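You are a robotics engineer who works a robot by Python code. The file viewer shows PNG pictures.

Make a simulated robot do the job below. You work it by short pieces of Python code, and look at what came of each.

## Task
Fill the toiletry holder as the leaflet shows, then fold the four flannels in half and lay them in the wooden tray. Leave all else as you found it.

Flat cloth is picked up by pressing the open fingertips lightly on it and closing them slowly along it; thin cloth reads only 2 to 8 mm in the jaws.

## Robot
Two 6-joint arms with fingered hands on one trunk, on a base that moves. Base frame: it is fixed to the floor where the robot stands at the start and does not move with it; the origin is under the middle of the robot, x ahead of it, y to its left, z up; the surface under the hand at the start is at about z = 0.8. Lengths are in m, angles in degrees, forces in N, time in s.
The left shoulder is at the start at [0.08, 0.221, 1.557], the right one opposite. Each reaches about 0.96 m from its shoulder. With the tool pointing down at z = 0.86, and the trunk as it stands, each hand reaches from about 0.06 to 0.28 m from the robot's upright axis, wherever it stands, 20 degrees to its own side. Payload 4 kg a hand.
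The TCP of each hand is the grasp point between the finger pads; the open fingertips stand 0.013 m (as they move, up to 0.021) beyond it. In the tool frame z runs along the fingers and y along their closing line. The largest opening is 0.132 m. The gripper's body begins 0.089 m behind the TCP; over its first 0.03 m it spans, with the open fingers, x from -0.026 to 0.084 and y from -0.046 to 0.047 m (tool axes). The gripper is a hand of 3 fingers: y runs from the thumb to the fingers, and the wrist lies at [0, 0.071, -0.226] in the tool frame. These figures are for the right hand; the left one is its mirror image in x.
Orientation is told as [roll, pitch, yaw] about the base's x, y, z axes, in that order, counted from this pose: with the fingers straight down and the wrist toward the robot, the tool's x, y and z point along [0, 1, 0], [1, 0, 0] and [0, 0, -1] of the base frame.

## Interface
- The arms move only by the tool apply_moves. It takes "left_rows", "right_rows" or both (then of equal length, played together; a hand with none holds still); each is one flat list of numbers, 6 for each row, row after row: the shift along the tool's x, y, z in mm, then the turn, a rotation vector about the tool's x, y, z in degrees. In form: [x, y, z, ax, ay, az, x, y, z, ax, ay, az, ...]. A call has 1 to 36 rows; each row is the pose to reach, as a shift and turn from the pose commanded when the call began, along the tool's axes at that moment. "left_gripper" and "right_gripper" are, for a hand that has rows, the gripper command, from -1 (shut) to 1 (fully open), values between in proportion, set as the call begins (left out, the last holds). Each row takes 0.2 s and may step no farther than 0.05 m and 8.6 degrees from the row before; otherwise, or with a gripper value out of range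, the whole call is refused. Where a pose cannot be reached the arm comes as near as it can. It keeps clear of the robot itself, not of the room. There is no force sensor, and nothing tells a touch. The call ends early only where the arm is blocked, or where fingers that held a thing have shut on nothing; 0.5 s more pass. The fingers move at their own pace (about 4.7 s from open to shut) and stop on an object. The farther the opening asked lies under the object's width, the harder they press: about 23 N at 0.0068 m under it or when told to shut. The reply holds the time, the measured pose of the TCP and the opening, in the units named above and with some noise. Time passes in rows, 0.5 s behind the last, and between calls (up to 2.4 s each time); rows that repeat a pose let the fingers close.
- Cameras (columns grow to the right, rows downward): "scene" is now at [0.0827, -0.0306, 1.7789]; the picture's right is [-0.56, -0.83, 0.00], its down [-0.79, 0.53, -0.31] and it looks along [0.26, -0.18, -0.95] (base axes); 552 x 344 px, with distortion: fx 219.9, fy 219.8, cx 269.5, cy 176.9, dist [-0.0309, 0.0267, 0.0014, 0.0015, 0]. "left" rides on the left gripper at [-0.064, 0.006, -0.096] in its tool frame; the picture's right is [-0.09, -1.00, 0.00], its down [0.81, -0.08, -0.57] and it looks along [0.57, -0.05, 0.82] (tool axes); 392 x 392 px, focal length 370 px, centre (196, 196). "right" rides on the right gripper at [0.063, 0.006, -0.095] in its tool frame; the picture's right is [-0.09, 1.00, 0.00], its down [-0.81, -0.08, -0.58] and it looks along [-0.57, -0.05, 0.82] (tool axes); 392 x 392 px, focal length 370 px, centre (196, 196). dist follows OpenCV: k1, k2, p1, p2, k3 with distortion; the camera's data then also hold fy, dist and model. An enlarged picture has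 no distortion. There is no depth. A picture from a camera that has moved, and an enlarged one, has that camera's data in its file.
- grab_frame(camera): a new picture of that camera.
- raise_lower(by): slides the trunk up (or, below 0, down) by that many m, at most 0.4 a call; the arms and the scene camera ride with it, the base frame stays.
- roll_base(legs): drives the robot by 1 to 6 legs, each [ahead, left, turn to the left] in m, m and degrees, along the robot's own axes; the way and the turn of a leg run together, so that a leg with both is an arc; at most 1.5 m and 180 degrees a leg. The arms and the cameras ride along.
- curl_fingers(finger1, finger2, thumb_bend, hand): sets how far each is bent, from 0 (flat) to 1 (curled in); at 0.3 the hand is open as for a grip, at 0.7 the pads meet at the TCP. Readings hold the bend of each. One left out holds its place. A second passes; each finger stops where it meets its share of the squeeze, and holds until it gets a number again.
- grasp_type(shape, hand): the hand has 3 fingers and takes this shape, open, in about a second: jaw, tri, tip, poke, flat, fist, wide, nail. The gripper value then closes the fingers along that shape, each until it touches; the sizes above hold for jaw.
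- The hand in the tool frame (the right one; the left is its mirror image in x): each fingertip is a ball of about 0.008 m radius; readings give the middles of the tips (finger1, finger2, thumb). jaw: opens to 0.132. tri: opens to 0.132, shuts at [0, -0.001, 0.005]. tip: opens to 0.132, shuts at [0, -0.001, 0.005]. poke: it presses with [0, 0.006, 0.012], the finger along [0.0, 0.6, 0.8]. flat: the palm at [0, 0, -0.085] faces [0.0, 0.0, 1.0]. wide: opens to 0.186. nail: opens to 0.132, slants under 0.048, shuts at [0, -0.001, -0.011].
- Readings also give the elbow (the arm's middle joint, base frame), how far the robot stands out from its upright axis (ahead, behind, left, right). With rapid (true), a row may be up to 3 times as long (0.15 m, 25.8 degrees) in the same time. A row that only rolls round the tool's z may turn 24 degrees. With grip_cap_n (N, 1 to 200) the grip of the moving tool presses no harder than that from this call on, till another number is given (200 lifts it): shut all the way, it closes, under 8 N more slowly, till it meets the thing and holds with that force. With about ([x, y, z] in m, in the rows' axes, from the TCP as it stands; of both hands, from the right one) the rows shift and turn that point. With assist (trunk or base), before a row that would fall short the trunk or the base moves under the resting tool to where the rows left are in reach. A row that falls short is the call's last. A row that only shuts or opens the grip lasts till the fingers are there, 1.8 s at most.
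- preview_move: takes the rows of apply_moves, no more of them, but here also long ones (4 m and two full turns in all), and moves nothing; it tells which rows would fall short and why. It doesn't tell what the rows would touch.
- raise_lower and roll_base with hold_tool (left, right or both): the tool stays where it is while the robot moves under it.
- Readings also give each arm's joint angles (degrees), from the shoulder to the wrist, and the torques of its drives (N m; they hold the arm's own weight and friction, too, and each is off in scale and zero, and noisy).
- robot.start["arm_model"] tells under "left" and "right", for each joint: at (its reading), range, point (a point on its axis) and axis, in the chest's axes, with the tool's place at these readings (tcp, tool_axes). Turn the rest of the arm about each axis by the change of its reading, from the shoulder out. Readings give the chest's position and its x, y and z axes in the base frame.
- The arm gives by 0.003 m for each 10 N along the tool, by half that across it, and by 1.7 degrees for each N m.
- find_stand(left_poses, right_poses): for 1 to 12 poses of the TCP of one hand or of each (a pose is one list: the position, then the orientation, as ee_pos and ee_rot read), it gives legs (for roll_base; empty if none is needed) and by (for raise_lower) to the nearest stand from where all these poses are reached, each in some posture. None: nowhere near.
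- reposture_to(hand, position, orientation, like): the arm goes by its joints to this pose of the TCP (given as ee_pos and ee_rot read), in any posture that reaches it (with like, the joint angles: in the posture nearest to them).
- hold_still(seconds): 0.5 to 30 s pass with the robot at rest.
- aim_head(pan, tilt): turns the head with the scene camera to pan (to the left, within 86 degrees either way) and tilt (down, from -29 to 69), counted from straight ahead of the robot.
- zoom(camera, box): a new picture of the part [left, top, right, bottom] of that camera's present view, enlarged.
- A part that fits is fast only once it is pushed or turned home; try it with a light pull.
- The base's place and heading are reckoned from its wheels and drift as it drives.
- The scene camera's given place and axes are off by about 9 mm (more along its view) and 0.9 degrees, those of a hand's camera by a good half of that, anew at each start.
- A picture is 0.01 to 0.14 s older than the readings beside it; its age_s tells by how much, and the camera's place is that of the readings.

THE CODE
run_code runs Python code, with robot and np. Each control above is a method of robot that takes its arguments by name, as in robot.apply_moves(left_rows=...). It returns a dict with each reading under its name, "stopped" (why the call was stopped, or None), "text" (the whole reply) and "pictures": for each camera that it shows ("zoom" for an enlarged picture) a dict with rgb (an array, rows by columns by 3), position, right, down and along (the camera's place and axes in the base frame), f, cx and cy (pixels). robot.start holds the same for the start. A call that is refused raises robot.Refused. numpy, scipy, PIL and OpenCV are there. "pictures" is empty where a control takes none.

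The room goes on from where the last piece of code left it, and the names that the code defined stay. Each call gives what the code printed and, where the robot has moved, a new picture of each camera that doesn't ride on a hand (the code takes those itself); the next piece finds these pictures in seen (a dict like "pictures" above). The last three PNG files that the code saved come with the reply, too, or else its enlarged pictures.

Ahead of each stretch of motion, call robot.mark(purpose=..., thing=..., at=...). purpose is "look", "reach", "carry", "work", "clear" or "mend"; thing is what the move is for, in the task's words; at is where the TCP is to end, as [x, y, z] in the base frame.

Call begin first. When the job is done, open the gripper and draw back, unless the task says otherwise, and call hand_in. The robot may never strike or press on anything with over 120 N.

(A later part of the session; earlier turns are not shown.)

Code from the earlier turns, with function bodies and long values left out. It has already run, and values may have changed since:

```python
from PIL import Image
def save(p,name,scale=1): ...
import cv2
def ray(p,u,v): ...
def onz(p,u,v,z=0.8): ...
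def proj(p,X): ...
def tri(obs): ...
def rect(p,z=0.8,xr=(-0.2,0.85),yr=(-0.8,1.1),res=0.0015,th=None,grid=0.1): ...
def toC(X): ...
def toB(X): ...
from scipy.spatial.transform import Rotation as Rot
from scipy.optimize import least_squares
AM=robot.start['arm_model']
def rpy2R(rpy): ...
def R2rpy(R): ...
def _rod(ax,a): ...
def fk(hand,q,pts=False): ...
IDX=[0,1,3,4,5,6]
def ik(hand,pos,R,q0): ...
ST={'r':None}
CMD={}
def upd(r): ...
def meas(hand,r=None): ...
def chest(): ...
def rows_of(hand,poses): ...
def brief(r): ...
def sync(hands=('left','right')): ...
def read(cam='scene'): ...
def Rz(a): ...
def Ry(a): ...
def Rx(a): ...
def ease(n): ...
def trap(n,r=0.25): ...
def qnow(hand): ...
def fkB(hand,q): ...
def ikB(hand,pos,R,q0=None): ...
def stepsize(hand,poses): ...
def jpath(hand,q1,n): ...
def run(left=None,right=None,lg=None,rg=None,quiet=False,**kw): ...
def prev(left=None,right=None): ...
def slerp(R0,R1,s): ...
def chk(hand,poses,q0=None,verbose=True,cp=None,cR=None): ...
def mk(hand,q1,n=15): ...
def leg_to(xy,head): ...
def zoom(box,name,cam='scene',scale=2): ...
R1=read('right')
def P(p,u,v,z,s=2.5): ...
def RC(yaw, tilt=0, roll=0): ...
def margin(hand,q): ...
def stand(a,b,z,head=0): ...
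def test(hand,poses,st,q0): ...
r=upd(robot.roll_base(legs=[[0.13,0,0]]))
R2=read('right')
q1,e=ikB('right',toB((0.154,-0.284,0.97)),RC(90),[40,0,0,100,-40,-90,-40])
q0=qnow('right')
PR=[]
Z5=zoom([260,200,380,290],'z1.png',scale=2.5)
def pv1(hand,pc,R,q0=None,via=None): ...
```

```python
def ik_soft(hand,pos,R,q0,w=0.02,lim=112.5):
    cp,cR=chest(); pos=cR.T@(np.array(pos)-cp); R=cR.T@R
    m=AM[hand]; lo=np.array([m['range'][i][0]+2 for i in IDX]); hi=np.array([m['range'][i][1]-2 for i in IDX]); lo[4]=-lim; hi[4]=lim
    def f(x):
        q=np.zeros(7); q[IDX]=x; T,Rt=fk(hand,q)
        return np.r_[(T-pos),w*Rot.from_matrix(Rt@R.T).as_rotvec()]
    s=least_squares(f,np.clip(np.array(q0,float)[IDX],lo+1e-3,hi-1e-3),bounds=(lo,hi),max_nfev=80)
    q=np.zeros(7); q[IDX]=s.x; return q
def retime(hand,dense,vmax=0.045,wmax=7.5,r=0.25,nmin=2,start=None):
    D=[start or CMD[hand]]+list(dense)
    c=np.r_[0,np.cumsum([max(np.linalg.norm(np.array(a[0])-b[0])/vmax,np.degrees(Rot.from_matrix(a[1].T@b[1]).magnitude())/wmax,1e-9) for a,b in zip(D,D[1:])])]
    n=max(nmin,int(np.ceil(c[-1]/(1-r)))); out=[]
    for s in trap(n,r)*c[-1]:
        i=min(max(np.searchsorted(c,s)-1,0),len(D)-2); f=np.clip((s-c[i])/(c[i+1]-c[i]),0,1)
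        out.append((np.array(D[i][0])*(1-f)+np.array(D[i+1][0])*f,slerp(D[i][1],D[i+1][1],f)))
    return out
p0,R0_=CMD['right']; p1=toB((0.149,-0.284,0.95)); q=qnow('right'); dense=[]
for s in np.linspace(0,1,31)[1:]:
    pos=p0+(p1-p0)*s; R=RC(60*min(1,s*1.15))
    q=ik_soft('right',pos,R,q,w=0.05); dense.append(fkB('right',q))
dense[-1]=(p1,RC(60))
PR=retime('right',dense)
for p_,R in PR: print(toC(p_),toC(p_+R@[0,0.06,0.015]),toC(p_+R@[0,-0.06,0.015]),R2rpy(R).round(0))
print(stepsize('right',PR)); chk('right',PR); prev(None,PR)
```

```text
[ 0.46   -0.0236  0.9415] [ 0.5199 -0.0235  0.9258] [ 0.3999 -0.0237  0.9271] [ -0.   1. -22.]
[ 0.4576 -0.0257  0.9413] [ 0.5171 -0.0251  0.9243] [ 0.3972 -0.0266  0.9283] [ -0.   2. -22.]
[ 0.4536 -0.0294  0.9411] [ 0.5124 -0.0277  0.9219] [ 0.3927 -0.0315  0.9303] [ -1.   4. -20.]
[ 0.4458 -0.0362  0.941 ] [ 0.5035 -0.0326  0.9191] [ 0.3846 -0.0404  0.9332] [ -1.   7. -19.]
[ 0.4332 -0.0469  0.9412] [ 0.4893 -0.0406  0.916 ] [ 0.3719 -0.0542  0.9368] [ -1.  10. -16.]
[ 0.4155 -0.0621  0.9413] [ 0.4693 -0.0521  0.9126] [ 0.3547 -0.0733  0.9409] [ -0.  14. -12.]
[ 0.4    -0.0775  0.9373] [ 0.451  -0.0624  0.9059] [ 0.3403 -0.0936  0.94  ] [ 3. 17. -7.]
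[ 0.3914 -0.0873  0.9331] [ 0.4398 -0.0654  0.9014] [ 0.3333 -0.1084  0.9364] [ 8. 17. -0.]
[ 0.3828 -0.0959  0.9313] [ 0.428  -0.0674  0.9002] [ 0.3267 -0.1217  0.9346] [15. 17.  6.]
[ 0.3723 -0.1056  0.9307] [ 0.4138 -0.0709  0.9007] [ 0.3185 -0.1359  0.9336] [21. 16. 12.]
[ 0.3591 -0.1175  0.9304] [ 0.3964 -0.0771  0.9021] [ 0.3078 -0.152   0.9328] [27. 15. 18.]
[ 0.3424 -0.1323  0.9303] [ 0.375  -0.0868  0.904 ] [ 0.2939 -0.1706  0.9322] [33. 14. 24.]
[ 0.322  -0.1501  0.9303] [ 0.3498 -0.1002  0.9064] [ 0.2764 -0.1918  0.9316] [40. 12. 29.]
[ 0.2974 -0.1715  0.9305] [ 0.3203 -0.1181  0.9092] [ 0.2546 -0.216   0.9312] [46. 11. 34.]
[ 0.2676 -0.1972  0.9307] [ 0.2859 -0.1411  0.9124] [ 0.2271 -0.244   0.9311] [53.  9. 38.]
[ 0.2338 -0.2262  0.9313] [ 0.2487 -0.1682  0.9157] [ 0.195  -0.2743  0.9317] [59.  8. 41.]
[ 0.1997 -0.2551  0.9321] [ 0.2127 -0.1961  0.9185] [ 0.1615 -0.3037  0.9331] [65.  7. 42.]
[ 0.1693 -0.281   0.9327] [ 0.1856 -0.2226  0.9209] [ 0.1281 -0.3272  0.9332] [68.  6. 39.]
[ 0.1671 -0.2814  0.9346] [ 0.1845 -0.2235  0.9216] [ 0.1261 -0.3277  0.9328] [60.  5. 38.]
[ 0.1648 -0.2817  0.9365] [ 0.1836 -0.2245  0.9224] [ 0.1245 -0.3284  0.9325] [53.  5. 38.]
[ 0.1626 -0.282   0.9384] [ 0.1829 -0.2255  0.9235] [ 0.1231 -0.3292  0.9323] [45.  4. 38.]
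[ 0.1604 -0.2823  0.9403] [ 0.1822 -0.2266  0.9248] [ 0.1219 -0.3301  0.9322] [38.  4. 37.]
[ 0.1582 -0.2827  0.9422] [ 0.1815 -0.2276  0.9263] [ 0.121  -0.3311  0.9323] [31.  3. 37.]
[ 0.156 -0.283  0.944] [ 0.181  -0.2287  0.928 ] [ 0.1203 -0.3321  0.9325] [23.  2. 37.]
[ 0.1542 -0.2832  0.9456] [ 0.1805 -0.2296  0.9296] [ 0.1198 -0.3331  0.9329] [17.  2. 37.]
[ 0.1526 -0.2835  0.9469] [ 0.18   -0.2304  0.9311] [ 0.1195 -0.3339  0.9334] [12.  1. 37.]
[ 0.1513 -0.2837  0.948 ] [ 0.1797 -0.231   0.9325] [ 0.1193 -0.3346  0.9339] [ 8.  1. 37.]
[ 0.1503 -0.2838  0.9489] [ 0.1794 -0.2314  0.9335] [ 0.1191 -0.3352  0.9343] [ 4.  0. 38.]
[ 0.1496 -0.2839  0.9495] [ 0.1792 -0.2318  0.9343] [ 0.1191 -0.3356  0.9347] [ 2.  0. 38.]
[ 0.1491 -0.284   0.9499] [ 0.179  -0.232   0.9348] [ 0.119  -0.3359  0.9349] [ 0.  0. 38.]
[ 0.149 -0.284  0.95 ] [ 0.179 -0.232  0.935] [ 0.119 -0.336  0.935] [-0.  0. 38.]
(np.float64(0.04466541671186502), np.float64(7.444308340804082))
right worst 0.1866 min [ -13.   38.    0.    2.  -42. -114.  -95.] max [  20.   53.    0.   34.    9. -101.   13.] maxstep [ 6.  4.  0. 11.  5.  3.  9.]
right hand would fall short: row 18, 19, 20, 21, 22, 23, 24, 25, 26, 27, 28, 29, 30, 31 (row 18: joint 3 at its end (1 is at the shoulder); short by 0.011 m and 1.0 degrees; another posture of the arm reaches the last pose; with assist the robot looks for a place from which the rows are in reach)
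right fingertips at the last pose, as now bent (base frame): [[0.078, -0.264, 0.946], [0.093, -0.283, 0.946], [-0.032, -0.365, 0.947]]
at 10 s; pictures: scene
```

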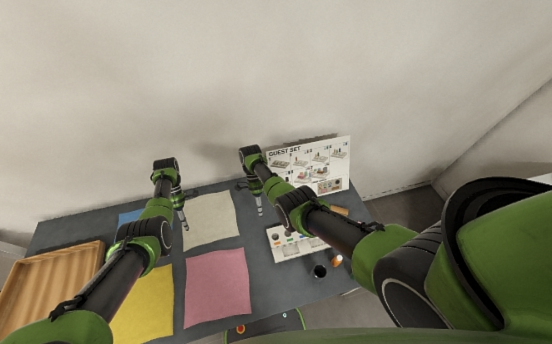

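```python
from scipy.interpolate import CubicSpline
def optpath(hand,q0,q1,floor,open_=0.06,n=7,extra=None,lim=112.5,pts=None):
    m=AM[hand]; lo=np.array([m['range'][i][0]+3 for i in IDX]); hi=np.array([m['range'][i][1]-3 for i in IDX]); lo[4]=-lim; hi[4]=lim
    cp,cR=chest(); a=np.array(q0)[IDX]; b=np.array(q1)[IDX]
    X0=np.clip(np.array([a+(b-a)*s for s in np.linspace(0,1,n+2)[1:-1]]),lo+.01,hi-.01)
    HP=np.array([[0,open_,0.016],[0,-open_,0.016]] if pts is None else pts)
    def full(x):
        q=np.zeros(7); q[IDX]=x; return q
    def f(x):
        X=np.vstack([a,x.reshape(n,6),b]); res=[0.01*np.diff(X,axis=0).ravel(),0.03*np.diff(X,2,axis=0).ravel()]; T=[]
        for xx in X:
            t,R=fk(hand,full(xx)); t=cp+cR@t; R=cR@R; T.append(t)
            for h in HP:
                pc=toC(t+R@h); res.append([60*max(0,floor(pc)-pc[2])])
            if extra: res.append(extra(t,R))
        res.append(3*np.diff(T,axis=0).ravel()); res.append(6*np.diff(T,2,axis=0).ravel())
        return np.concatenate(res)
    s=least_squares(f,X0.ravel(),bounds=(np.tile(lo,n),np.tile(hi,n)),max_nfev=60)
    X=np.vstack([a,s.x.reshape(n,6),b]); cs=CubicSpline(np.linspace(0,1,n+2),X)
    Q=[full(np.clip(cs(t),lo-1,hi+1)) for t in np.linspace(0,1,61)[1:]]
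    return [fkB(hand,q) for q in Q],Q
q1,e=ikB('right',p1,RC(60),[17,-21,0,116,-40,-102,-83])
dense,Q=optpath('right',qnow('right'),q1,lambda pc:0.912 if pc[1]<-0.13 else 0.88)
dense[-1]=(p1,RC(60))
PR=retime('right',dense)
for p_,R in PR: print(toC(p_),toC(p_+R@[0,0.06,0.015]),toC(p_+R@[0,-0.06,0.015]),R2rpy(R).round(0))
print(stepsize('right',PR)); chk('right',PR); prev(None,PR)
```

```text
[ 0.4622 -0.0235  0.9408] [ 0.5224 -0.0233  0.9265] [ 0.4024 -0.0236  0.9251] [  0.  -1. -22.]
[ 0.466  -0.0262  0.9386] [ 0.5268 -0.0249  0.9269] [ 0.407  -0.027   0.9203] [  1.  -3. -21.]
[ 0.4663 -0.0387  0.9342] [ 0.5273 -0.0334  0.9255] [ 0.4083 -0.043   0.9131] [  2.  -6. -18.]
[ 0.4685 -0.0546  0.9317] [ 0.5293 -0.044   0.9277] [ 0.4128 -0.0632  0.9062] [  2. -10. -13.]
[ 0.4636 -0.0762  0.9342] [ 0.523  -0.0591  0.9346] [ 0.4111 -0.0906  0.9048] [  1. -14.  -7.]
[ 0.4489 -0.1019  0.9412] [ 0.5058 -0.0779  0.9444] [ 0.4001 -0.1226  0.9092] [ -0. -17.   1.]
[ 0.4211 -0.1319  0.9467] [ 0.4745 -0.101   0.951 ] [ 0.3762 -0.159   0.9139] [ -2. -18.   8.]
[ 0.386  -0.1597  0.947 ] [ 0.436  -0.1234  0.9505] [ 0.3444 -0.1923  0.9149] [ -4. -17.  15.]
[ 0.349  -0.1848  0.9461] [ 0.3956 -0.1442  0.9477] [ 0.3099 -0.2218  0.9156] [ -5. -15.  20.]
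[ 0.3106 -0.2079  0.945 ] [ 0.354  -0.1638  0.9441] [ 0.2738 -0.2488  0.9168] [ -5. -13.  24.]
[ 0.2713 -0.2293  0.9444] [ 0.3115 -0.1824  0.9404] [ 0.2365 -0.2736  0.919 ] [ -5. -10.  28.]
[ 0.2312 -0.2491  0.9448] [ 0.2681 -0.2001  0.9373] [ 0.1981 -0.2964  0.9225] [-4. -7. 32.]
[ 0.1956 -0.2652  0.9462] [ 0.2295 -0.2146  0.9355] [ 0.1638 -0.3147  0.927 ] [-2. -4. 34.]
[ 0.1698 -0.2759  0.948 ] [ 0.2016 -0.2245  0.9349] [ 0.139  -0.3268  0.9311] [-1. -2. 36.]
[ 0.1542 -0.282   0.9495] [ 0.1847 -0.2302  0.9349] [ 0.124  -0.3337  0.934 ] [-0. -0. 37.]
[ 0.149 -0.284  0.95 ] [ 0.179 -0.232  0.935] [ 0.119 -0.336  0.935] [-0.  0. 38.]
(np.float64(0.04475959966906453), np.float64(7.448660518328888))
right worst 0.0000 min [ -12.  -22.    0.   37.  -40. -114.  -82.] max [  18.   39.    0.  115.    9. -100.   13.] maxstep [ 3.  6.  0. 10.  5.  2. 11.]
every row is in reach
right fingertips at the last pose, as now bent (base frame): [[0.078, -0.264, 0.946], [0.093, -0.283, 0.946], [-0.032, -0.365, 0.947]]
at 10 s; pictures: scene
```

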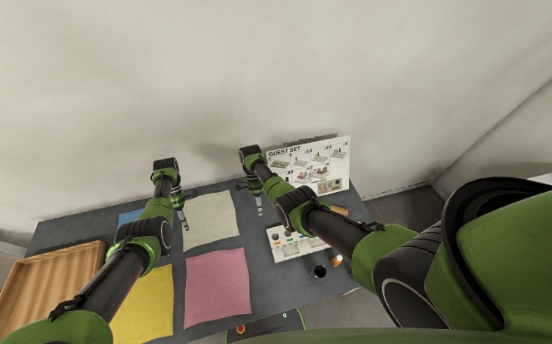

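```python
def G(w): return float(np.clip(w/0.132*2-1,-1,1))
robot.mark(purpose='reach',thing='orange bottle',at=[float(v) for v in toB((0.149,-0.284,0.865))])
r=run(right=PR,rg=G(0.06)); print(r['right_fingertips'])
R3=read('right'); R3['tips']=r['right_fingertips']; R3['pose']=meas('right'); save(R3,'r.png',2.5)
S5=read(); Z6=zoom([260,180,390,300],'z1.png',scale=2.5)
```

```text
t=13.3 stopped=None
 left C=[0.475  0.2903 0.9418] rot=[0.0, 0.2, -22.4] w=0.1319 q=[0.0, 39.5, 0.0, 35.9, 0.0, -115.4, 0.0]
 right C=[ 0.1467 -0.2849  0.9509] rot=[0.1, -0.2, 37.8] w=0.0602 q=[18.1, -22.3, 0.0, 115.6, -39.5, -100.1, -82.9]
 base [-0.0882, 0.1124, -22.3] chest z 1.557
  err right [-2.3 -0.9  0.9] mm 0.2 deg
[[0.0123, 0.038, 0.0052], [-0.0123, 0.0376, 0.0054], [0.0004, -0.039, 0.0041]]
at 13 s; pictures: scene, r.png, z1.png
```

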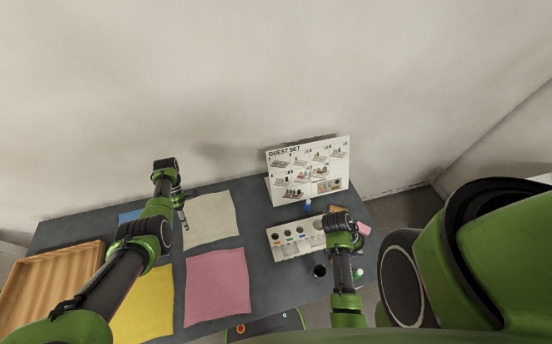

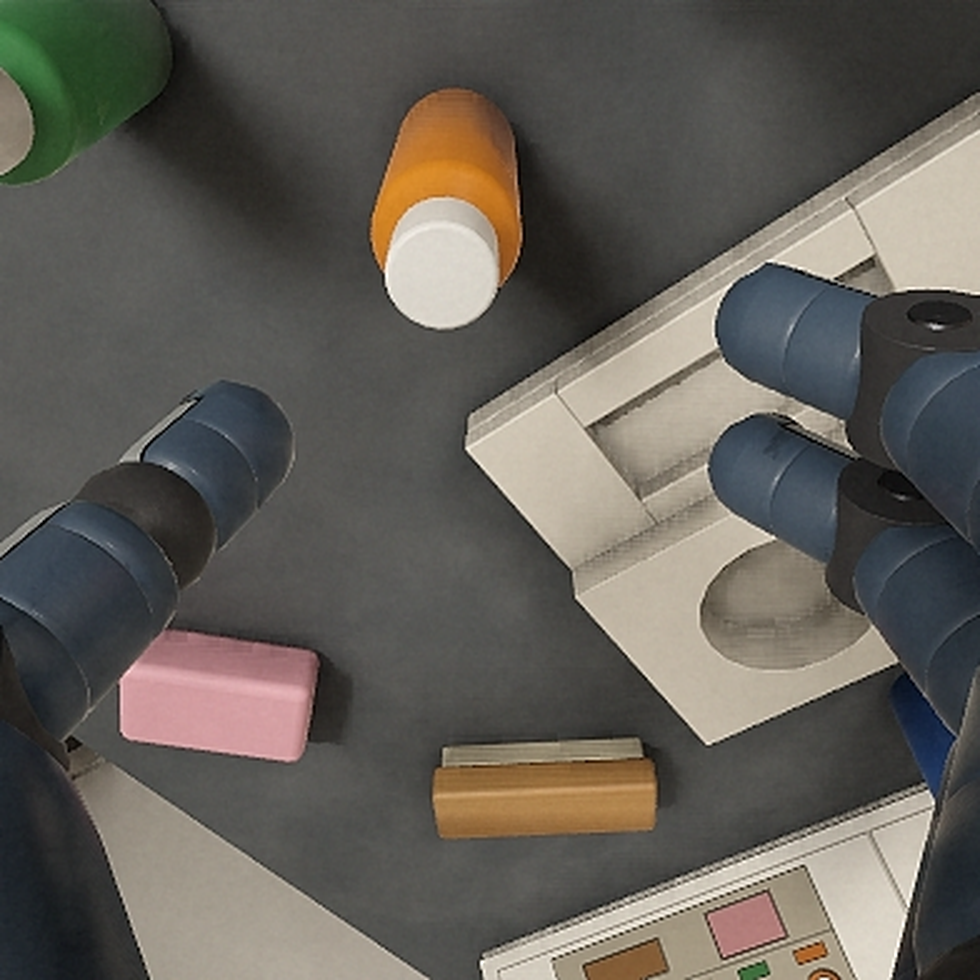

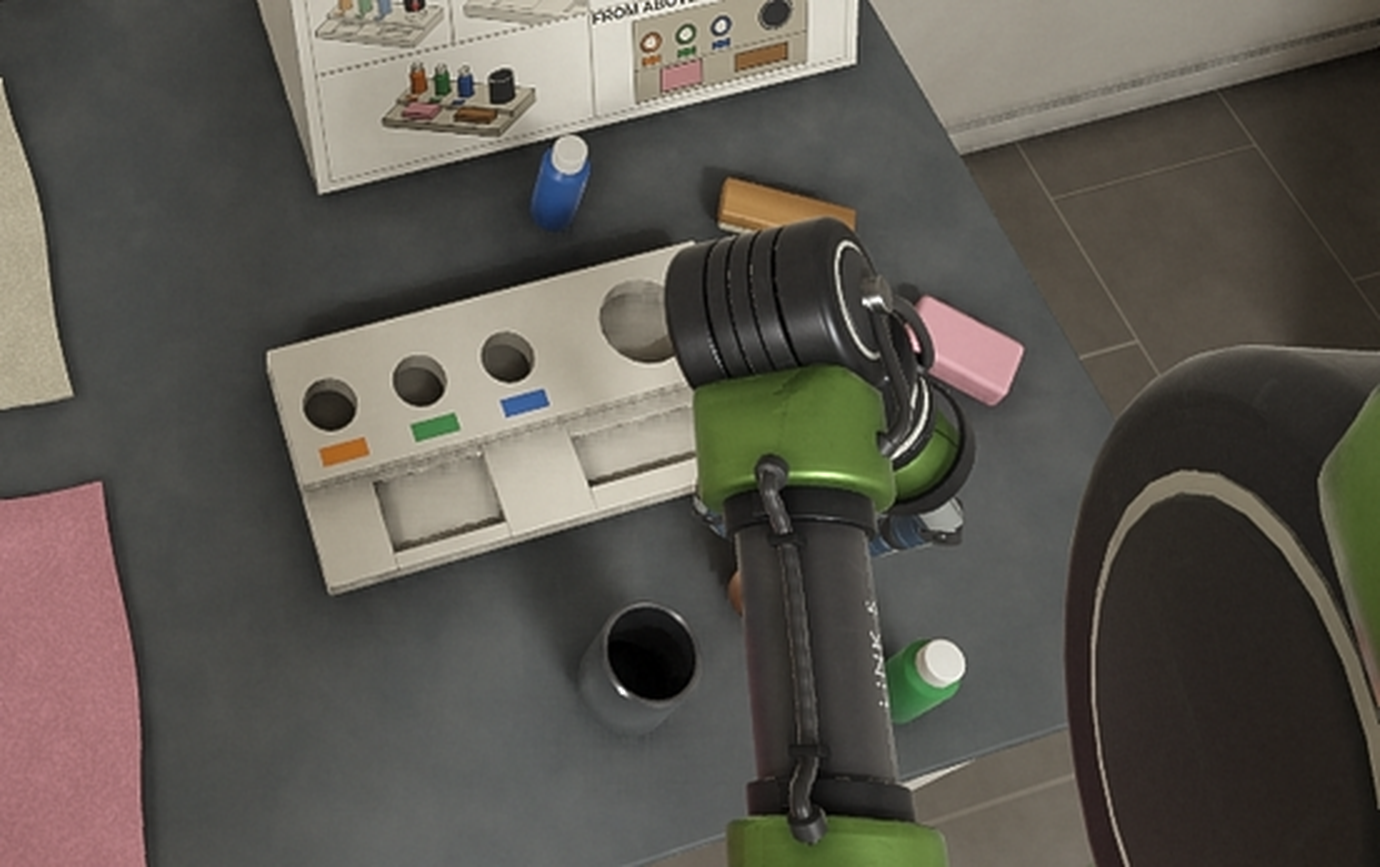

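```python
def draw(p,curves,name,scale=2.5,crop=None):
    im=np.array(Image.fromarray(p['rgb']).resize((int(p['rgb'].shape[1]*scale),int(p['rgb'].shape[0]*scale)),Image.LANCZOS))
    for c in curves:
        uv=(proj(p,c)+0.5)*scale-0.5
        if len(uv)==1: cv2.drawMarker(im,tuple(int(round(v)) for v in uv[0]),(255,0,0),cv2.MARKER_CROSS,10,1)
        else: cv2.polylines(im,[np.round(uv*16).astype(np.int32)],True,(255,0,0),1,cv2.LINE_AA,4)
    if crop is not None: im=im[crop[1]:crop[3],crop[0]:crop[2]]
    Image.fromarray(im).save(name)
def circC(a,b,z,r): return [toB((a+r*np.cos(t),b+r*np.sin(t),z)) for t in np.linspace(0,2*np.pi,48)]
def sphere(p,c,r):
    d=c-p['position']; d/=np.linalg.norm(d); u=np.cross(d,[0.3,0.2,1]); u/=np.linalg.norm(u); v=np.cross(d,u)
    return [c+r*(u*np.cos(t)+v*np.sin(t)) for t in np.linspace(0,2*np.pi,40)]
def tipcurves(p):
    T,R=p['pose']; return [sphere(p,T+R@np.array(t),0.008) for t in p['tips']]
T,R=R3['pose']; print('cam in tool',R.T@(R3['position']-T))
for z in (0.884,0.888,0.892): print(P(R3,442,274,z),P(R3,385,274,z),P(R3,499,274,z))
print('base edge',P(R3,455,88,0.8))
print('scene: green cap',P(Z6,943,661,0.888),'blue cap',P(Z6,570,150,0.888),'holes',P(Z6,329,404,0.83),P(Z6,419,380,0.83),P(Z6,508,356,0.83))
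c=P(R3,442,274,0.888)
draw(R3,tipcurves(R3)+[circC(c[0],c[1],0.888,0.01),circC(c[0],c[1],0.8,0.0145),circC(c[0],c[1],0.868,0.0145),[toB(x) for x in [(0.2186,-0.042,0.818),(0.2186,-0.326,0.818),(0.274,-0.326,0.818),(0.274,-0.326,0.83),(0.36,-0.326,0.83),(0.358,-0.042,0.83)]]],'r.png')
```

```text
cam in tool [ 0.063   0.0061 -0.0947]
[ 0.1433 -0.2928  0.884 ] [ 0.1373 -0.3013  0.884 ] [ 0.1494 -0.2842  0.884 ]
[ 0.1421 -0.2917  0.888 ] [ 0.1362 -0.3     0.888 ] [ 0.148  -0.2834  0.888 ]
[ 0.1409 -0.2906  0.892 ] [ 0.1352 -0.2987  0.892 ] [ 0.1467 -0.2825  0.892 ]
base edge [ 0.1316 -0.2839  0.8   ]
scene: green cap [ 0.0745 -0.3399  0.888 ] blue cap [ 0.4212 -0.2563  0.888 ] holes [ 0.3173 -0.0645  0.83  ] [ 0.3177 -0.124   0.83  ] [ 0.3182 -0.184   0.83  ]
at 13 s; pictures: r.png
```

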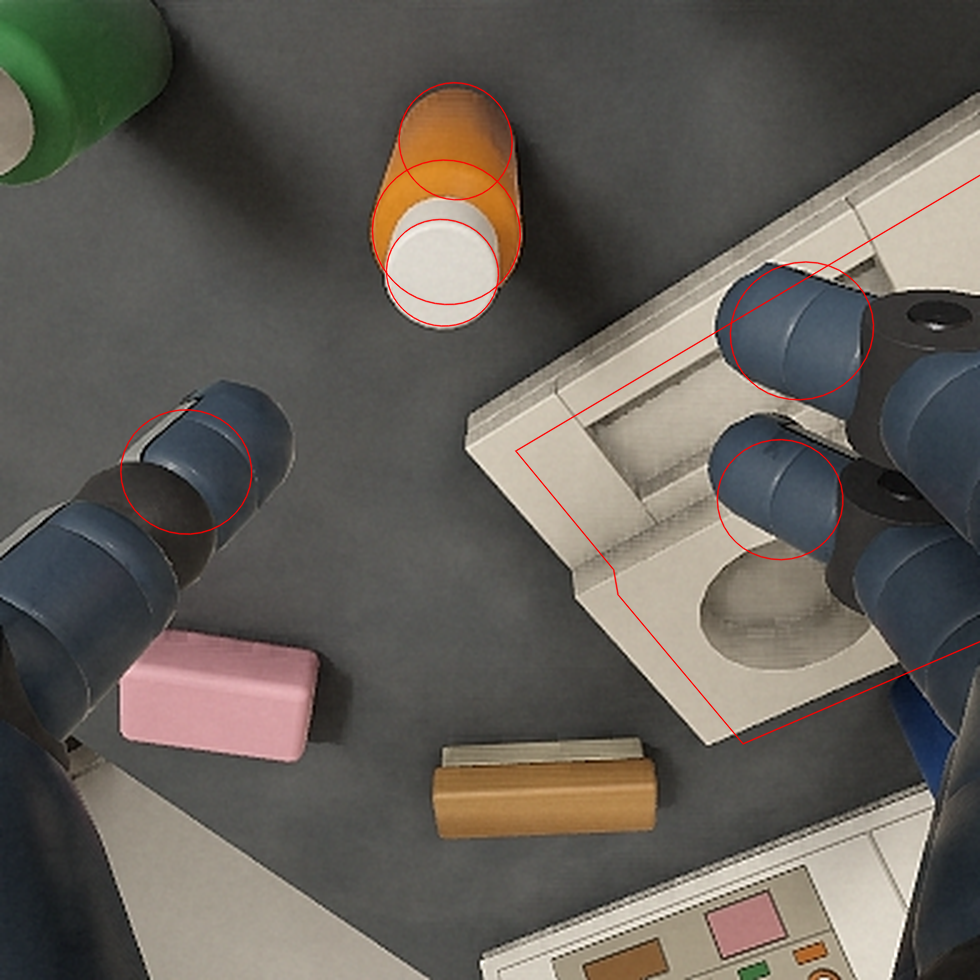

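```python
def crops(p,pts,name,s=2.5,h=14,k=8):
    tiles=[]
    for (u,v) in pts:
        x,y=(u+0.5)/s-0.5,(v+0.5)/s-0.5
        M=np.array([[k,0,k*h-k*x],[0,k,k*h-k*y]],float)
        t=cv2.warpAffine(p['rgb'],M,(2*h*k,2*h*k),flags=cv2.INTER_CUBIC)
        t=np.ascontiguousarray(t); cv2.drawMarker(t,(h*k,h*k),(255,0,0),cv2.MARKER_CROSS,9,1); cv2.putText(t,'%d,%d'%(u,v),(2,12),0,0.45,(255,0,0),1); tiles.append(t)
    while len(tiles)%5: tiles.append(np.zeros_like(tiles[0]))
    Image.fromarray(np.vstack([np.hstack(tiles[i:i+5]) for i in range(0,len(tiles),5)])).save(name)
crops(R1,[(610,260),(257,293),(47,297),(295,917),(425,938),(632,928),(597,218),(78,268),(261,728),(313,871),(133,432),(201,614),(386,868),(236,729),(283,874)],'a.png')
crops(R2,[(94,303),(132,256),(333,941),(344,872),(567,436)],'b.png')
crops(R3,[(467,447),(469,412),(577,596),(708,745),(587,428),(643,497),(555,392),(848,203),(871,261),(657,523)],'c.png')
```

```text
at 13 s; pictures: a.png, b.png, c.png
```

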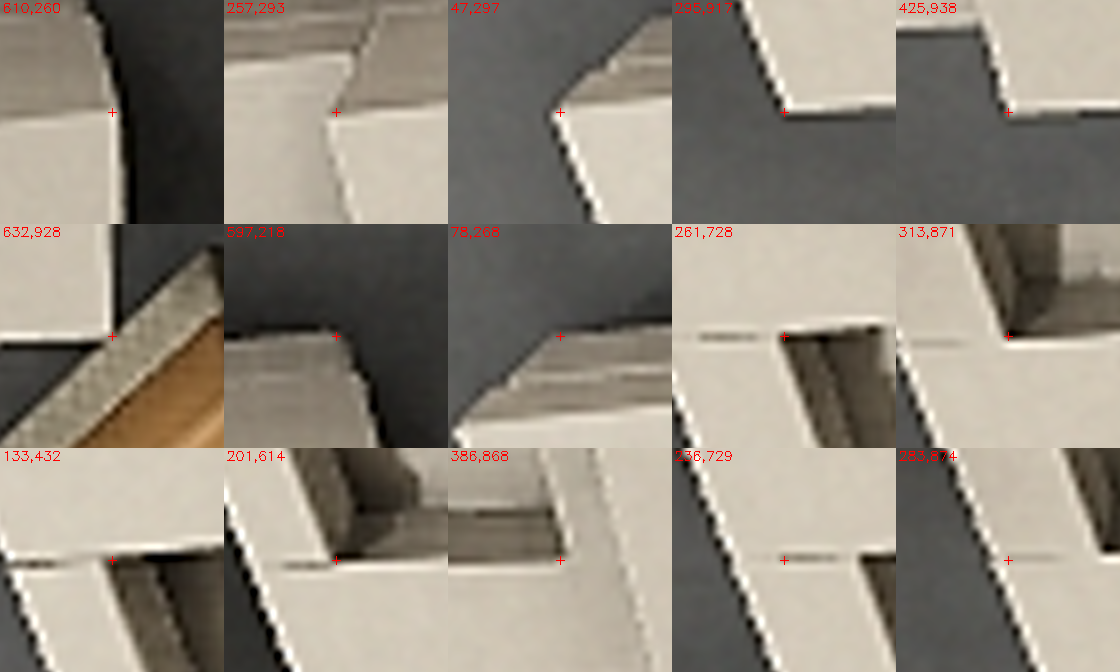

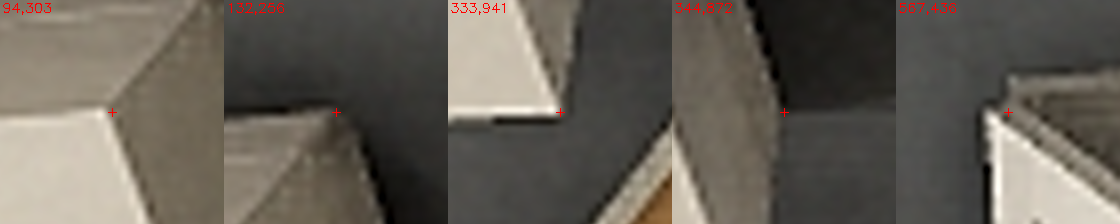

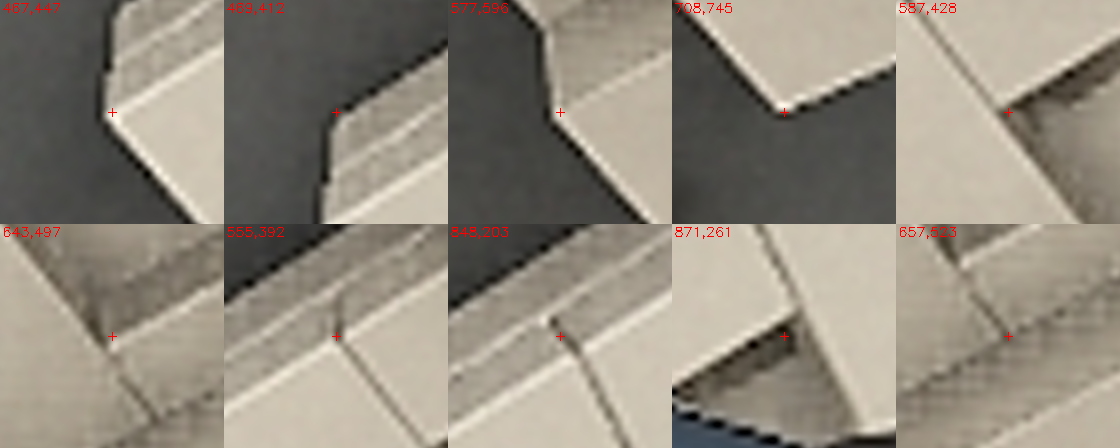

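```python
def adj(p,dt,dr,world=None):
    # camera corrected by offsets given in its own axes; optional planar drift (dx,dy,dth)
    M=np.stack([p['right'],p['down'],p['along']],1); M=np.array(M,float)
    pos=np.array(p['position'])+M@dt; M=M@Rot.from_rotvec(dr).as_matrix()
    if world is not None:
        W=Rz(np.degrees(world[2])); pos=W@pos+[world[0],world[1],0]; M=W@M
    q=dict(p); q.update(position=pos,right=M[:,0],down=M[:,1],along=M[:,2]); return q
def zadj(z,full,dt,dr):
    # enlarged picture, corrected like the full picture it is cut from
    M0=np.stack([full['right'],full['down'],full['along']],1); M=np.stack([z['right'],z['down'],z['along']],1)
    W=M0@Rot.from_rotvec(dr).as_matrix()@M0.T; M=W@M
    q=dict(z); q.update(position=np.array(z['position'])+M0@dt,right=M[:,0],down=M[:,1],along=M[:,2]); return q
print({k:v for k,v in Z6.items() if k!='rgb'}); print({k:v for k,v in S5.items() if k!='rgb'})
HN=['a0','b0','phi','D','L','s','zt','zl','z0','hu','h1','h2','h3','cu','cv','sf','sl','sr','bf','bb','bl','br']
H0=dict(a0=0.213,b0=-0.042,phi=0,D=0.145,L=0.29,s=0.057,zt=0.83,zl=0.817,z0=0.8,hu=0.103,h1=0.025,h2=0.085,h3=0.145,cu=0.1,cv=0.235,sf=0.011,sl=0.045,sr=0.115,bf=0.012,bb=0.048,bl=0.17,br=0.26)
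def hp(H,u,v,z):
    c,s=np.cos(H['phi']),np.sin(H['phi']); return toB((H['a0']+c*u+s*v,H['b0']+s*u-c*v,z))
def HPT(H):
    return dict(BLt=hp(H,H['D'],0,H['zt']),BRt=hp(H,H['D'],H['L'],H['zt']),TL=hp(H,H['s'],0,H['zt']),TR=hp(H,H['s'],H['L'],H['zt']),FL=hp(H,0,0,H['zl']),FR=hp(H,0,H['L'],H['zl']),
     BLb=hp(H,H['D'],0,H['z0']),BRb=hp(H,H['D'],H['L'],H['z0']),FLb=hp(H,0,0,H['z0']),FRb=hp(H,0,H['L'],H['z0']),
     h1=hp(H,H['hu'],H['h1'],H['zt']),h2=hp(H,H['hu'],H['h2'],H['zt']),h3=hp(H,H['hu'],H['h3'],H['zt']),hc=hp(H,H['cu'],H['cv'],H['zt']),
     sFL=hp(H,H['sf'],H['sl'],H['zl']),sFR=hp(H,H['sf'],H['sr'],H['zl']),bFL=hp(H,H['bf'],H['bl'],H['zl']),bFR=hp(H,H['bf'],H['br'],H['zl']),bBR=hp(H,H['bb'],H['br'],H['zl']),bBL=hp(H,H['bb'],H['bl'],H['zl']))
OBS=[dict(p=R1,kind='r',drift=True,pts=dict(BLt=(612,260),TL=(255,294),FL=(44.5,297.5),FR=(295,918),TR=(425,939.5),BRt=(633,929),bFL=(260,728.5),bFR=(313,872),bBR=(388,868),sFL=(131,432),sFR=(200,615),h1=(446.5,378),h2=(472.5,555),h3=(492.5,692),hc=(517,855),BLb=(601,216),FLb=(76,266))),
 dict(p=R2,kind='r',pts=dict(BLt=(93,302),BRt=(334,942),h3=(119,714),hc=(196,870),BLb=(134,255))),
 dict(p=R3,kind='r',pts=dict(FR=(464.5,449),TR=(575,598),BRt=(708,746),bFR=(586,427.5),bBR=(642,501),bFL=(875,254),FRb=(467,412))),
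 dict(p=Z6,full=S5,kind='s',pts=dict(BLt=(266,353),FL=(331,591),h1=(329,404),h2=(419,380),h3=(508,356),sFL=(396,553),sFR=(503,519),bFL=(592,486)))]
def BA(OBS,verbose=True):
    n=len(OBS)
    def un(x): return dict(zip(HN,x[:len(HN)])),x[len(HN):len(HN)+6],x[len(HN)+6:len(HN)+12],x[len(HN)+12:len(HN)+15],x[len(HN)+15:].reshape(n,6)
    def f(x,rep=False):
        H,cr,cs,dw,nz=un(x); PT=HPT(H); res=[]
        for o,e in zip(OBS,nz):
            if o['kind']=='r': p=adj(o['p'],cr[:3]+e[:3],cr[3:]+e[3:],dw if o.get('drift') else None)
            else: p=zadj(o['p'],o['full'],cs[:3]+e[:3],cs[3:]+e[3:])
            d=np.array([proj(p,PT[k])[0]-((np.array(v)+0.5)/2.5-0.5) for k,v in o['pts'].items()])
            if rep: print({k:tuple(v.round(1)) for k,v in zip(o['pts'],d)} if np.abs(d).max()>1.6 else np.sqrt((d**2).mean()).round(2))
            res.append((d/np.array([[1.3 if k[-1]=='b' else 0.6] for k in o['pts']])).ravel())
        res+= [cr[:3]/0.0035,cr[3:]/np.radians(0.35),cs[:3]/0.006,cs[3:]/np.radians(0.6),dw/[0.003,0.003,0.005],(nz/[.0007,.0007,.0007,.002,.002,.002]).ravel(),[(H['z0']-0.8)/0.004]]
        return np.concatenate(res)
    x0=np.r_[[H0[k] for k in HN],np.zeros(15+6*n)]
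    s=least_squares(f,x0,x_scale=0.001); H,cr,cs,dw,nz=un(s.x); sd=np.sqrt(np.diag(np.linalg.pinv(s.jac.T@s.jac)))
    if verbose:
        f(s.x,True); print({k:round(float(v),4) for k,v in H.items()}); print('cr',cr,sd[len(HN):len(HN)+6],'\ncs',cs,'dw',dw)
        print({k:toC(HPT(H)[k]) for k in ('h1','h2','h3','hc')})
    return H,cr,cs
H,CR,CS=BA(OBS)
def fixr(p): return adj(p,CR[:3],CR[3:])
R3c=fixr(R3); print([P(R3c,442,274,z) for z in (0.884,0.888,0.892)])
c=P(R3c,442,274,0.888)
draw(R3c,tipcurves(R3c)+[circC(c[0],c[1],0.888,0.01),circC(c[0],c[1],H['z0'],0.0145),circC(c[0],c[1],0.868,0.0145)],'r.png')
```

```text
{'position': array([0.005 , 0.0514, 1.799 ]), 'right': array([-0.6051, -0.7962,  0.0005]), 'down': array([-0.6527,  0.4957, -0.5729]), 'along': array([ 0.4559, -0.347 , -0.8196]), 'f': 631.4, 'cx': 116.1, 'cy': -8.8, 'age_s': 0.034}
{'position': array([0.005 , 0.0514, 1.799 ]), 'right': array([-0.6051, -0.7962,  0.0005]), 'down': array([-0.6527,  0.4957, -0.5729]), 'along': array([ 0.4559, -0.347 , -0.8196]), 'f': 219.9, 'cx': 269.5, 'cy': 176.9, 'fy': 219.8, 'dist': array([-0.0309,  0.0267,  0.0014,  0.0015,  0.    ]), 'model': 'radial', 'age_s': 0.034}
0.32
0.3
0.33
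0.49
{'a0': 0.2089, 'b0': -0.0447, 'phi': 0.0109, 'D': 0.1485, 'L': 0.2969, 's': 0.0598, 'zt': 0.8269, 'zl': 0.8142, 'z0': 0.7935, 'hu': 0.1042, 'h1': 0.0281, 'h2': 0.088, 'h3': 0.1475, 'cu': 0.1043, 'cv': 0.2396, 'sf': 0.0096, 'sl': 0.0429, 'sr': 0.1138, 'bf': 0.0152, 'bb': 0.048, 'bl': 0.1721, 'br': 0.2631}
cr [ 0.0002  0.0031 -0.0052  0.0034 -0.0051 -0.0036] [0.0022 0.0024 0.0025 0.0026 0.0039 0.0044] 
cs [ 0.0031  0.0007  0.0035 -0.0021  0.0054  0.0003] dw [-0.0006  0.0005  0.0024]
{'h1': array([ 0.3134, -0.0716,  0.8269]), 'h2': array([ 0.3141, -0.1315,  0.8269]), 'h3': array([ 0.3147, -0.1911,  0.8269]), 'hc': array([ 0.3158, -0.2831,  0.8269])}
[array([ 0.1438, -0.2945,  0.884 ]), array([ 0.1426, -0.2934,  0.888 ]), array([ 0.1414, -0.2923,  0.892 ])]
at 13 s; pictures: r.png
```

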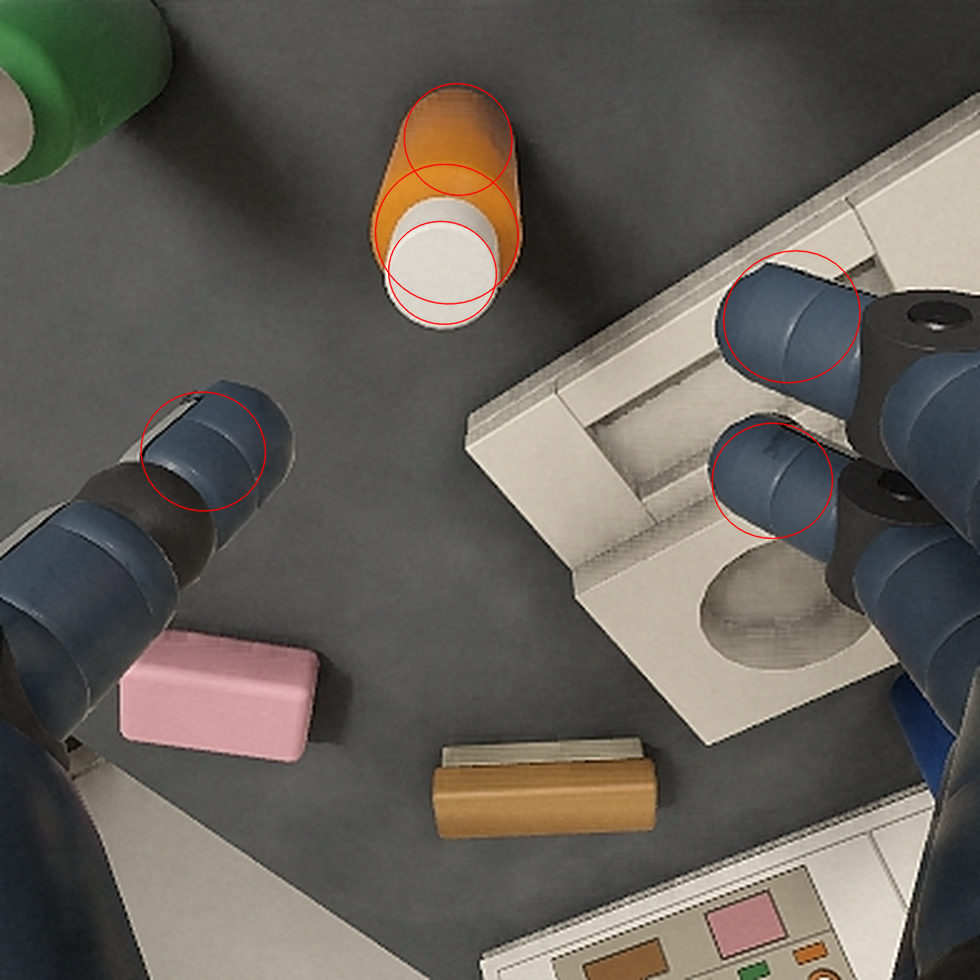

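```python
def line(hand,pc,R=None,vmax=0.04,wmax=7.5,nmin=2,start=None,r=0.25):
    s=start or CMD[hand]
    return retime(hand,[(toB(pc),s[1] if R is None else R)],vmax,wmax,r=r,nmin=nmin,start=s)
def shot(hand='right',name=None):
    p=read(hand); p['tips']=ST['r'][hand+'_fingertips']; p['pose']=meas(hand)
    if name: save(p,name,2.5)
    return p
def mark(purpose,thing,pc): robot.mark(purpose=purpose,thing=thing,at=[float(v) for v in toB(pc)])
def grip(hand,w,n=1,**kw):
    return run(**{hand:[CMD[hand]]*n,hand[0]+'g':(-1 if w<=0 else G(w))},**kw)
mark('reach','orange bottle',(0.143,-0.294,0.863))
r=run(right=line('right',(0.1435,-0.294,0.863),RC(60),vmax=0.03),rg=G(0.052))
R4=shot(name='a.png')
```

```text
t=15.3 stopped=None
 left C=[0.475  0.2902 0.9417] rot=[0.0, 0.2, -22.4] w=0.1319 q=[0.0, 39.5, 0.0, 35.9, 0.0, -115.4, 0.0]
 right C=[ 0.1411 -0.2946  0.8642] rot=[0.2, -0.1, 37.8] w=0.0513 q=[20.7, -20.2, 0.0, 99.4, -39.3, -87.6, -76.1]
 base [-0.0882, 0.1124, -22.3] chest z 1.557
  err right [-2.4 -0.6  1.2] mm 0.2 deg
at 15 s; pictures: scene, a.png
```

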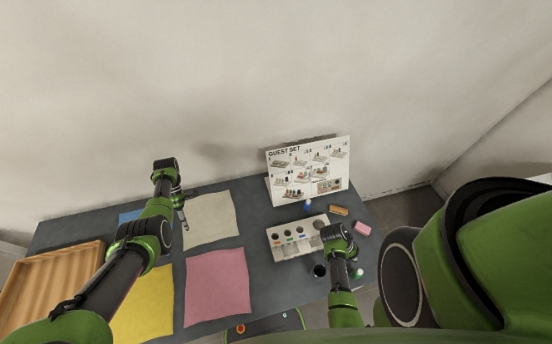

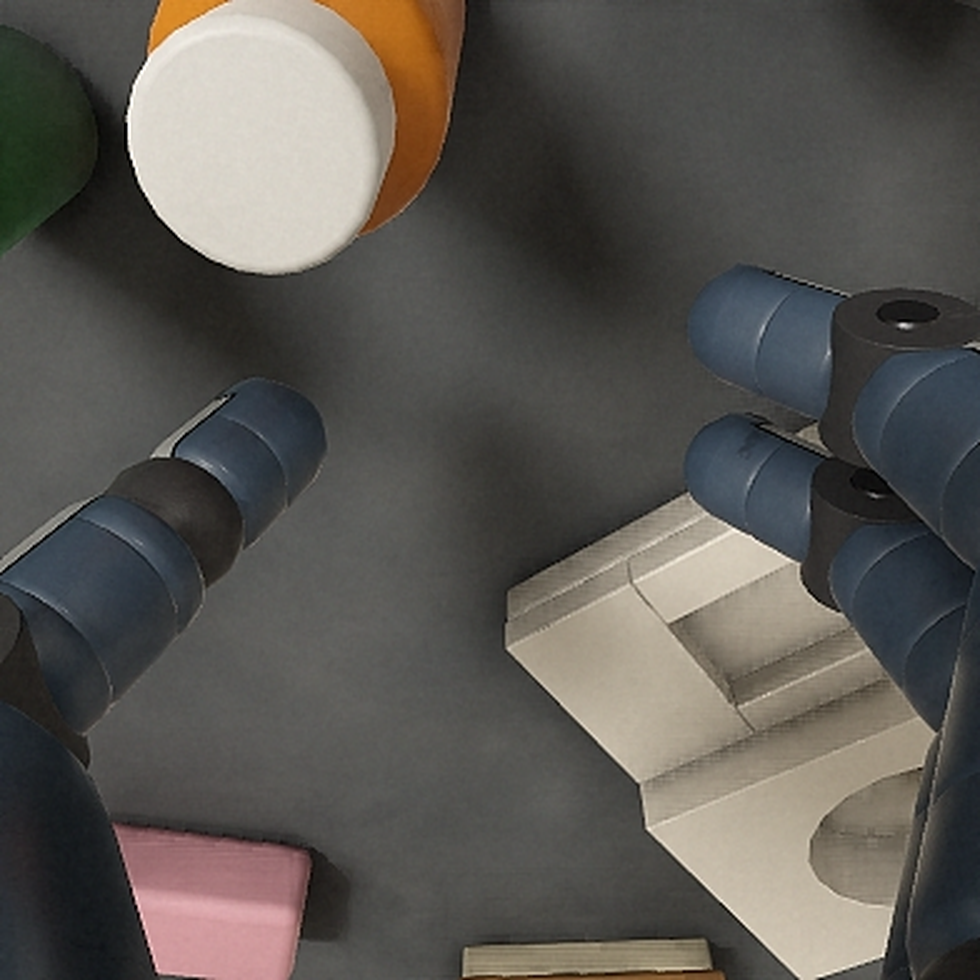

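```python
R5=shot(name='a.png'); Z7=zoom([290,220,380,300],'z1.png',scale=2.5)
R5c=fixr(R5); print(R5['age_s'],toC(R5['position']))
print('cap',P(R5c,253,142,0.888),'holder FR',P(R5c,506,650,0.814),toC(HPT(H)['FR']))
draw(R5c,tipcurves(R5c)+[circC(0.1426,-0.2934,0.888,0.01),circC(0.1426,-0.2934,0.797,0.015),circC(0.07,-0.348,0.797,0.015)],'r.png')
```

```text
0.023 [ 0.0897 -0.2584  0.9589]
cap [ 0.0941 -0.285   0.888 ] holder FR [ 0.2127 -0.3415  0.814 ] [ 0.2122 -0.3416  0.8142]
at 15 s; pictures: a.png, z1.png, r.png
```

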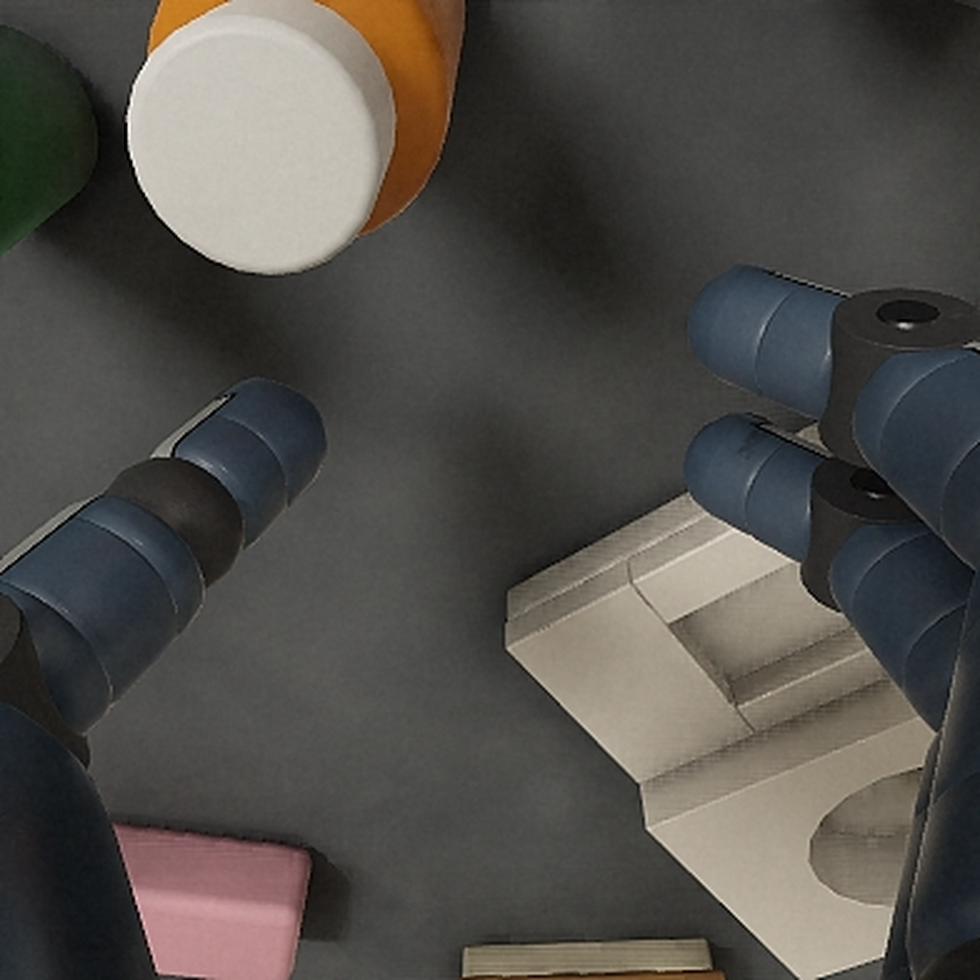

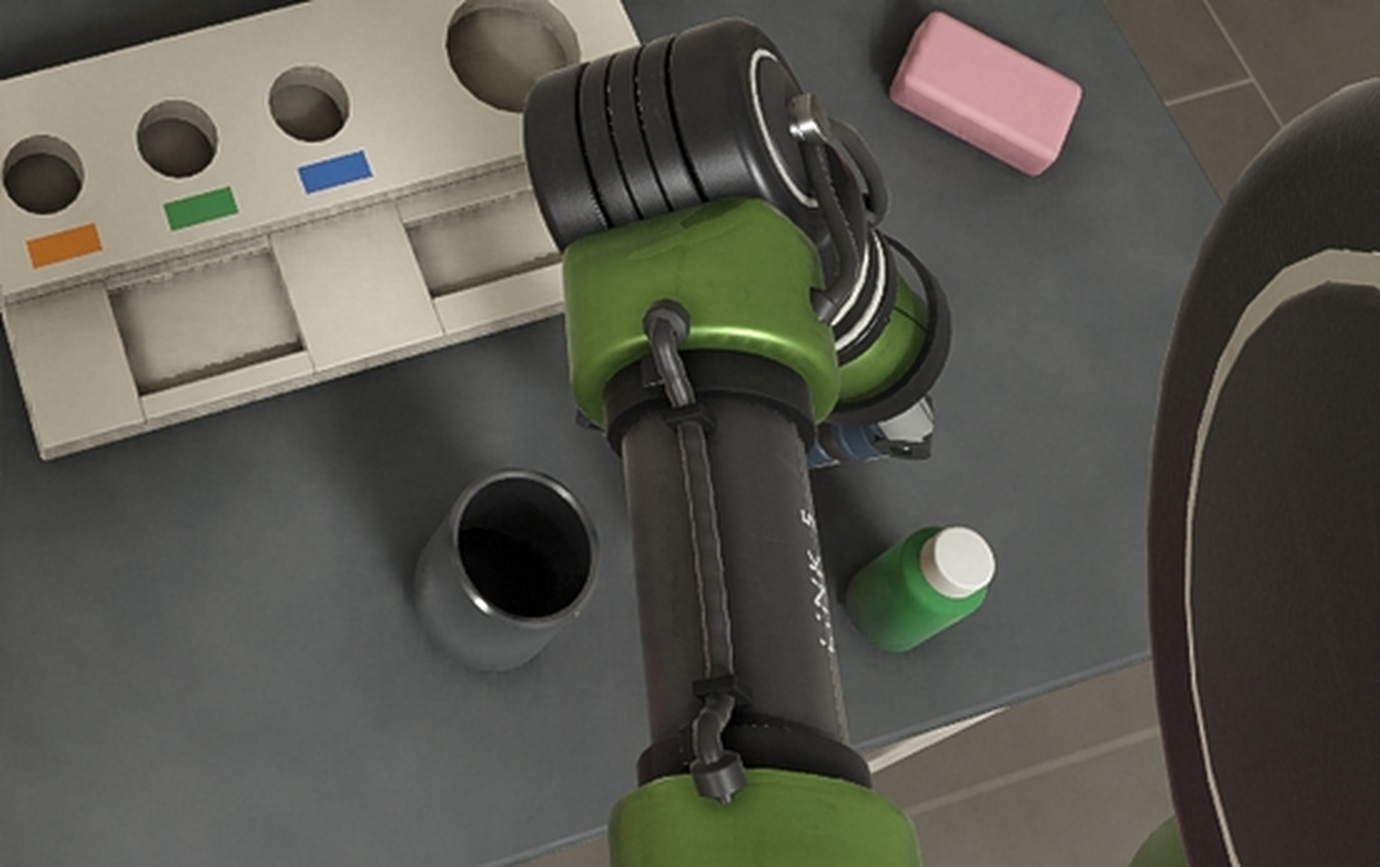

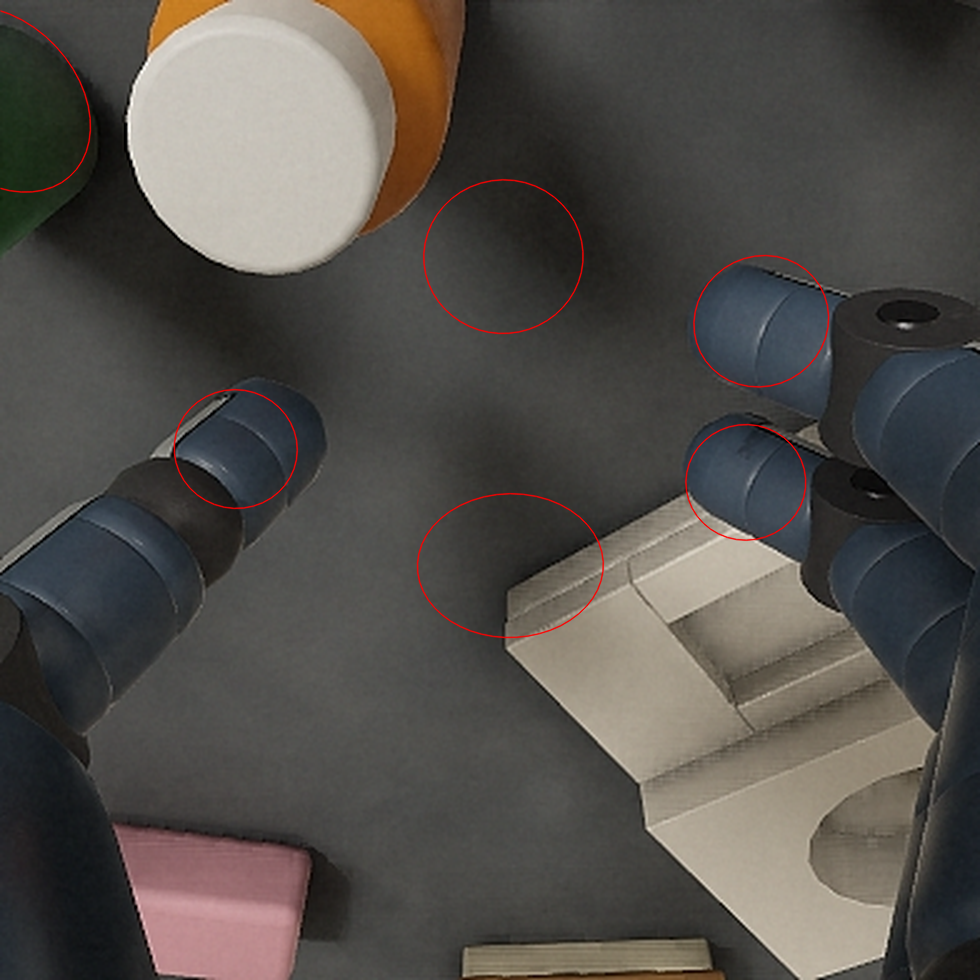

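```python
T,R=R5['pose']
def ontoolx(p,u,v,x=0,s=2.5):
    T,R=p['pose']; o,d=ray(p,(u+0.5)/s-0.5,(v+0.5)/s-0.5); o=R.T@(o-T); d=R.T@d; return o+d*(x-o[0])/d[0]
print('thumb',ontoolx(R5c,265,440),ontoolx(R5c,175,520),ontoolx(R5c,15,690)); print('f1',ontoolx(R5c,752,328,0.012),ontoolx(R5c,905,375,0.012))
def fitcirc(p,pts,z,s=2.5):
    X=np.array([P(p,u,v,z,s)[:2] for u,v in pts]); A=np.c_[2*X,np.ones(len(X))]; c=np.linalg.lstsq(A,(X**2).sum(1),rcond=None)[0]
    return np.r_[c[:2],np.sqrt(c[2]+c[0]**2+c[1]**2)]
capn=[(127,125),(160,222),(270,274),(345,245),(379,160),(330,50),(240,17),(160,45)]
capo=[(385,272),(442,329),(498,275),(442,222),(402,312),(483,313)]
for z in (0.884,0.888,0.892,0.896): print(z,fitcirc(R5c,capn,z),fitcirc(R3c,capo,z))
c=fitcirc(R5c,capn,0.888)
print('green',P(fixr(R3),-15,122,0.888), P(Z7,963,562,0.888)+[-0.004,-0.007,0])
draw(R5c,[circC(c[0],c[1],0.888,c[2]),circC(c[0],c[1],0.797,0.015),circC(c[0],c[1],0.866,0.015),circC(0.072,-0.347,0.797,0.015)],'r.png')
```

```text
thumb [ 0.     -0.0312  0.0064] [ 0.     -0.0387 -0.0108] [ 0.     -0.047  -0.0376]
f1 [0.012  0.0329 0.0037] [ 0.012   0.0461 -0.0108]
0.884 [ 0.0952 -0.2871  0.0107] [ 0.1442 -0.295   0.0107]
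0.888 [ 0.0949 -0.2856  0.0101] [ 0.1431 -0.2939  0.0105]
0.892 [ 0.0946 -0.2842  0.0096] [ 0.1419 -0.2928  0.0102]
0.896 [ 0.0943 -0.2828  0.0091] [ 0.1407 -0.2916  0.01  ]
green [ 0.0764 -0.3403  0.888 ] [ 0.0694 -0.3472  0.888 ]
at 15 s; pictures: r.png
```

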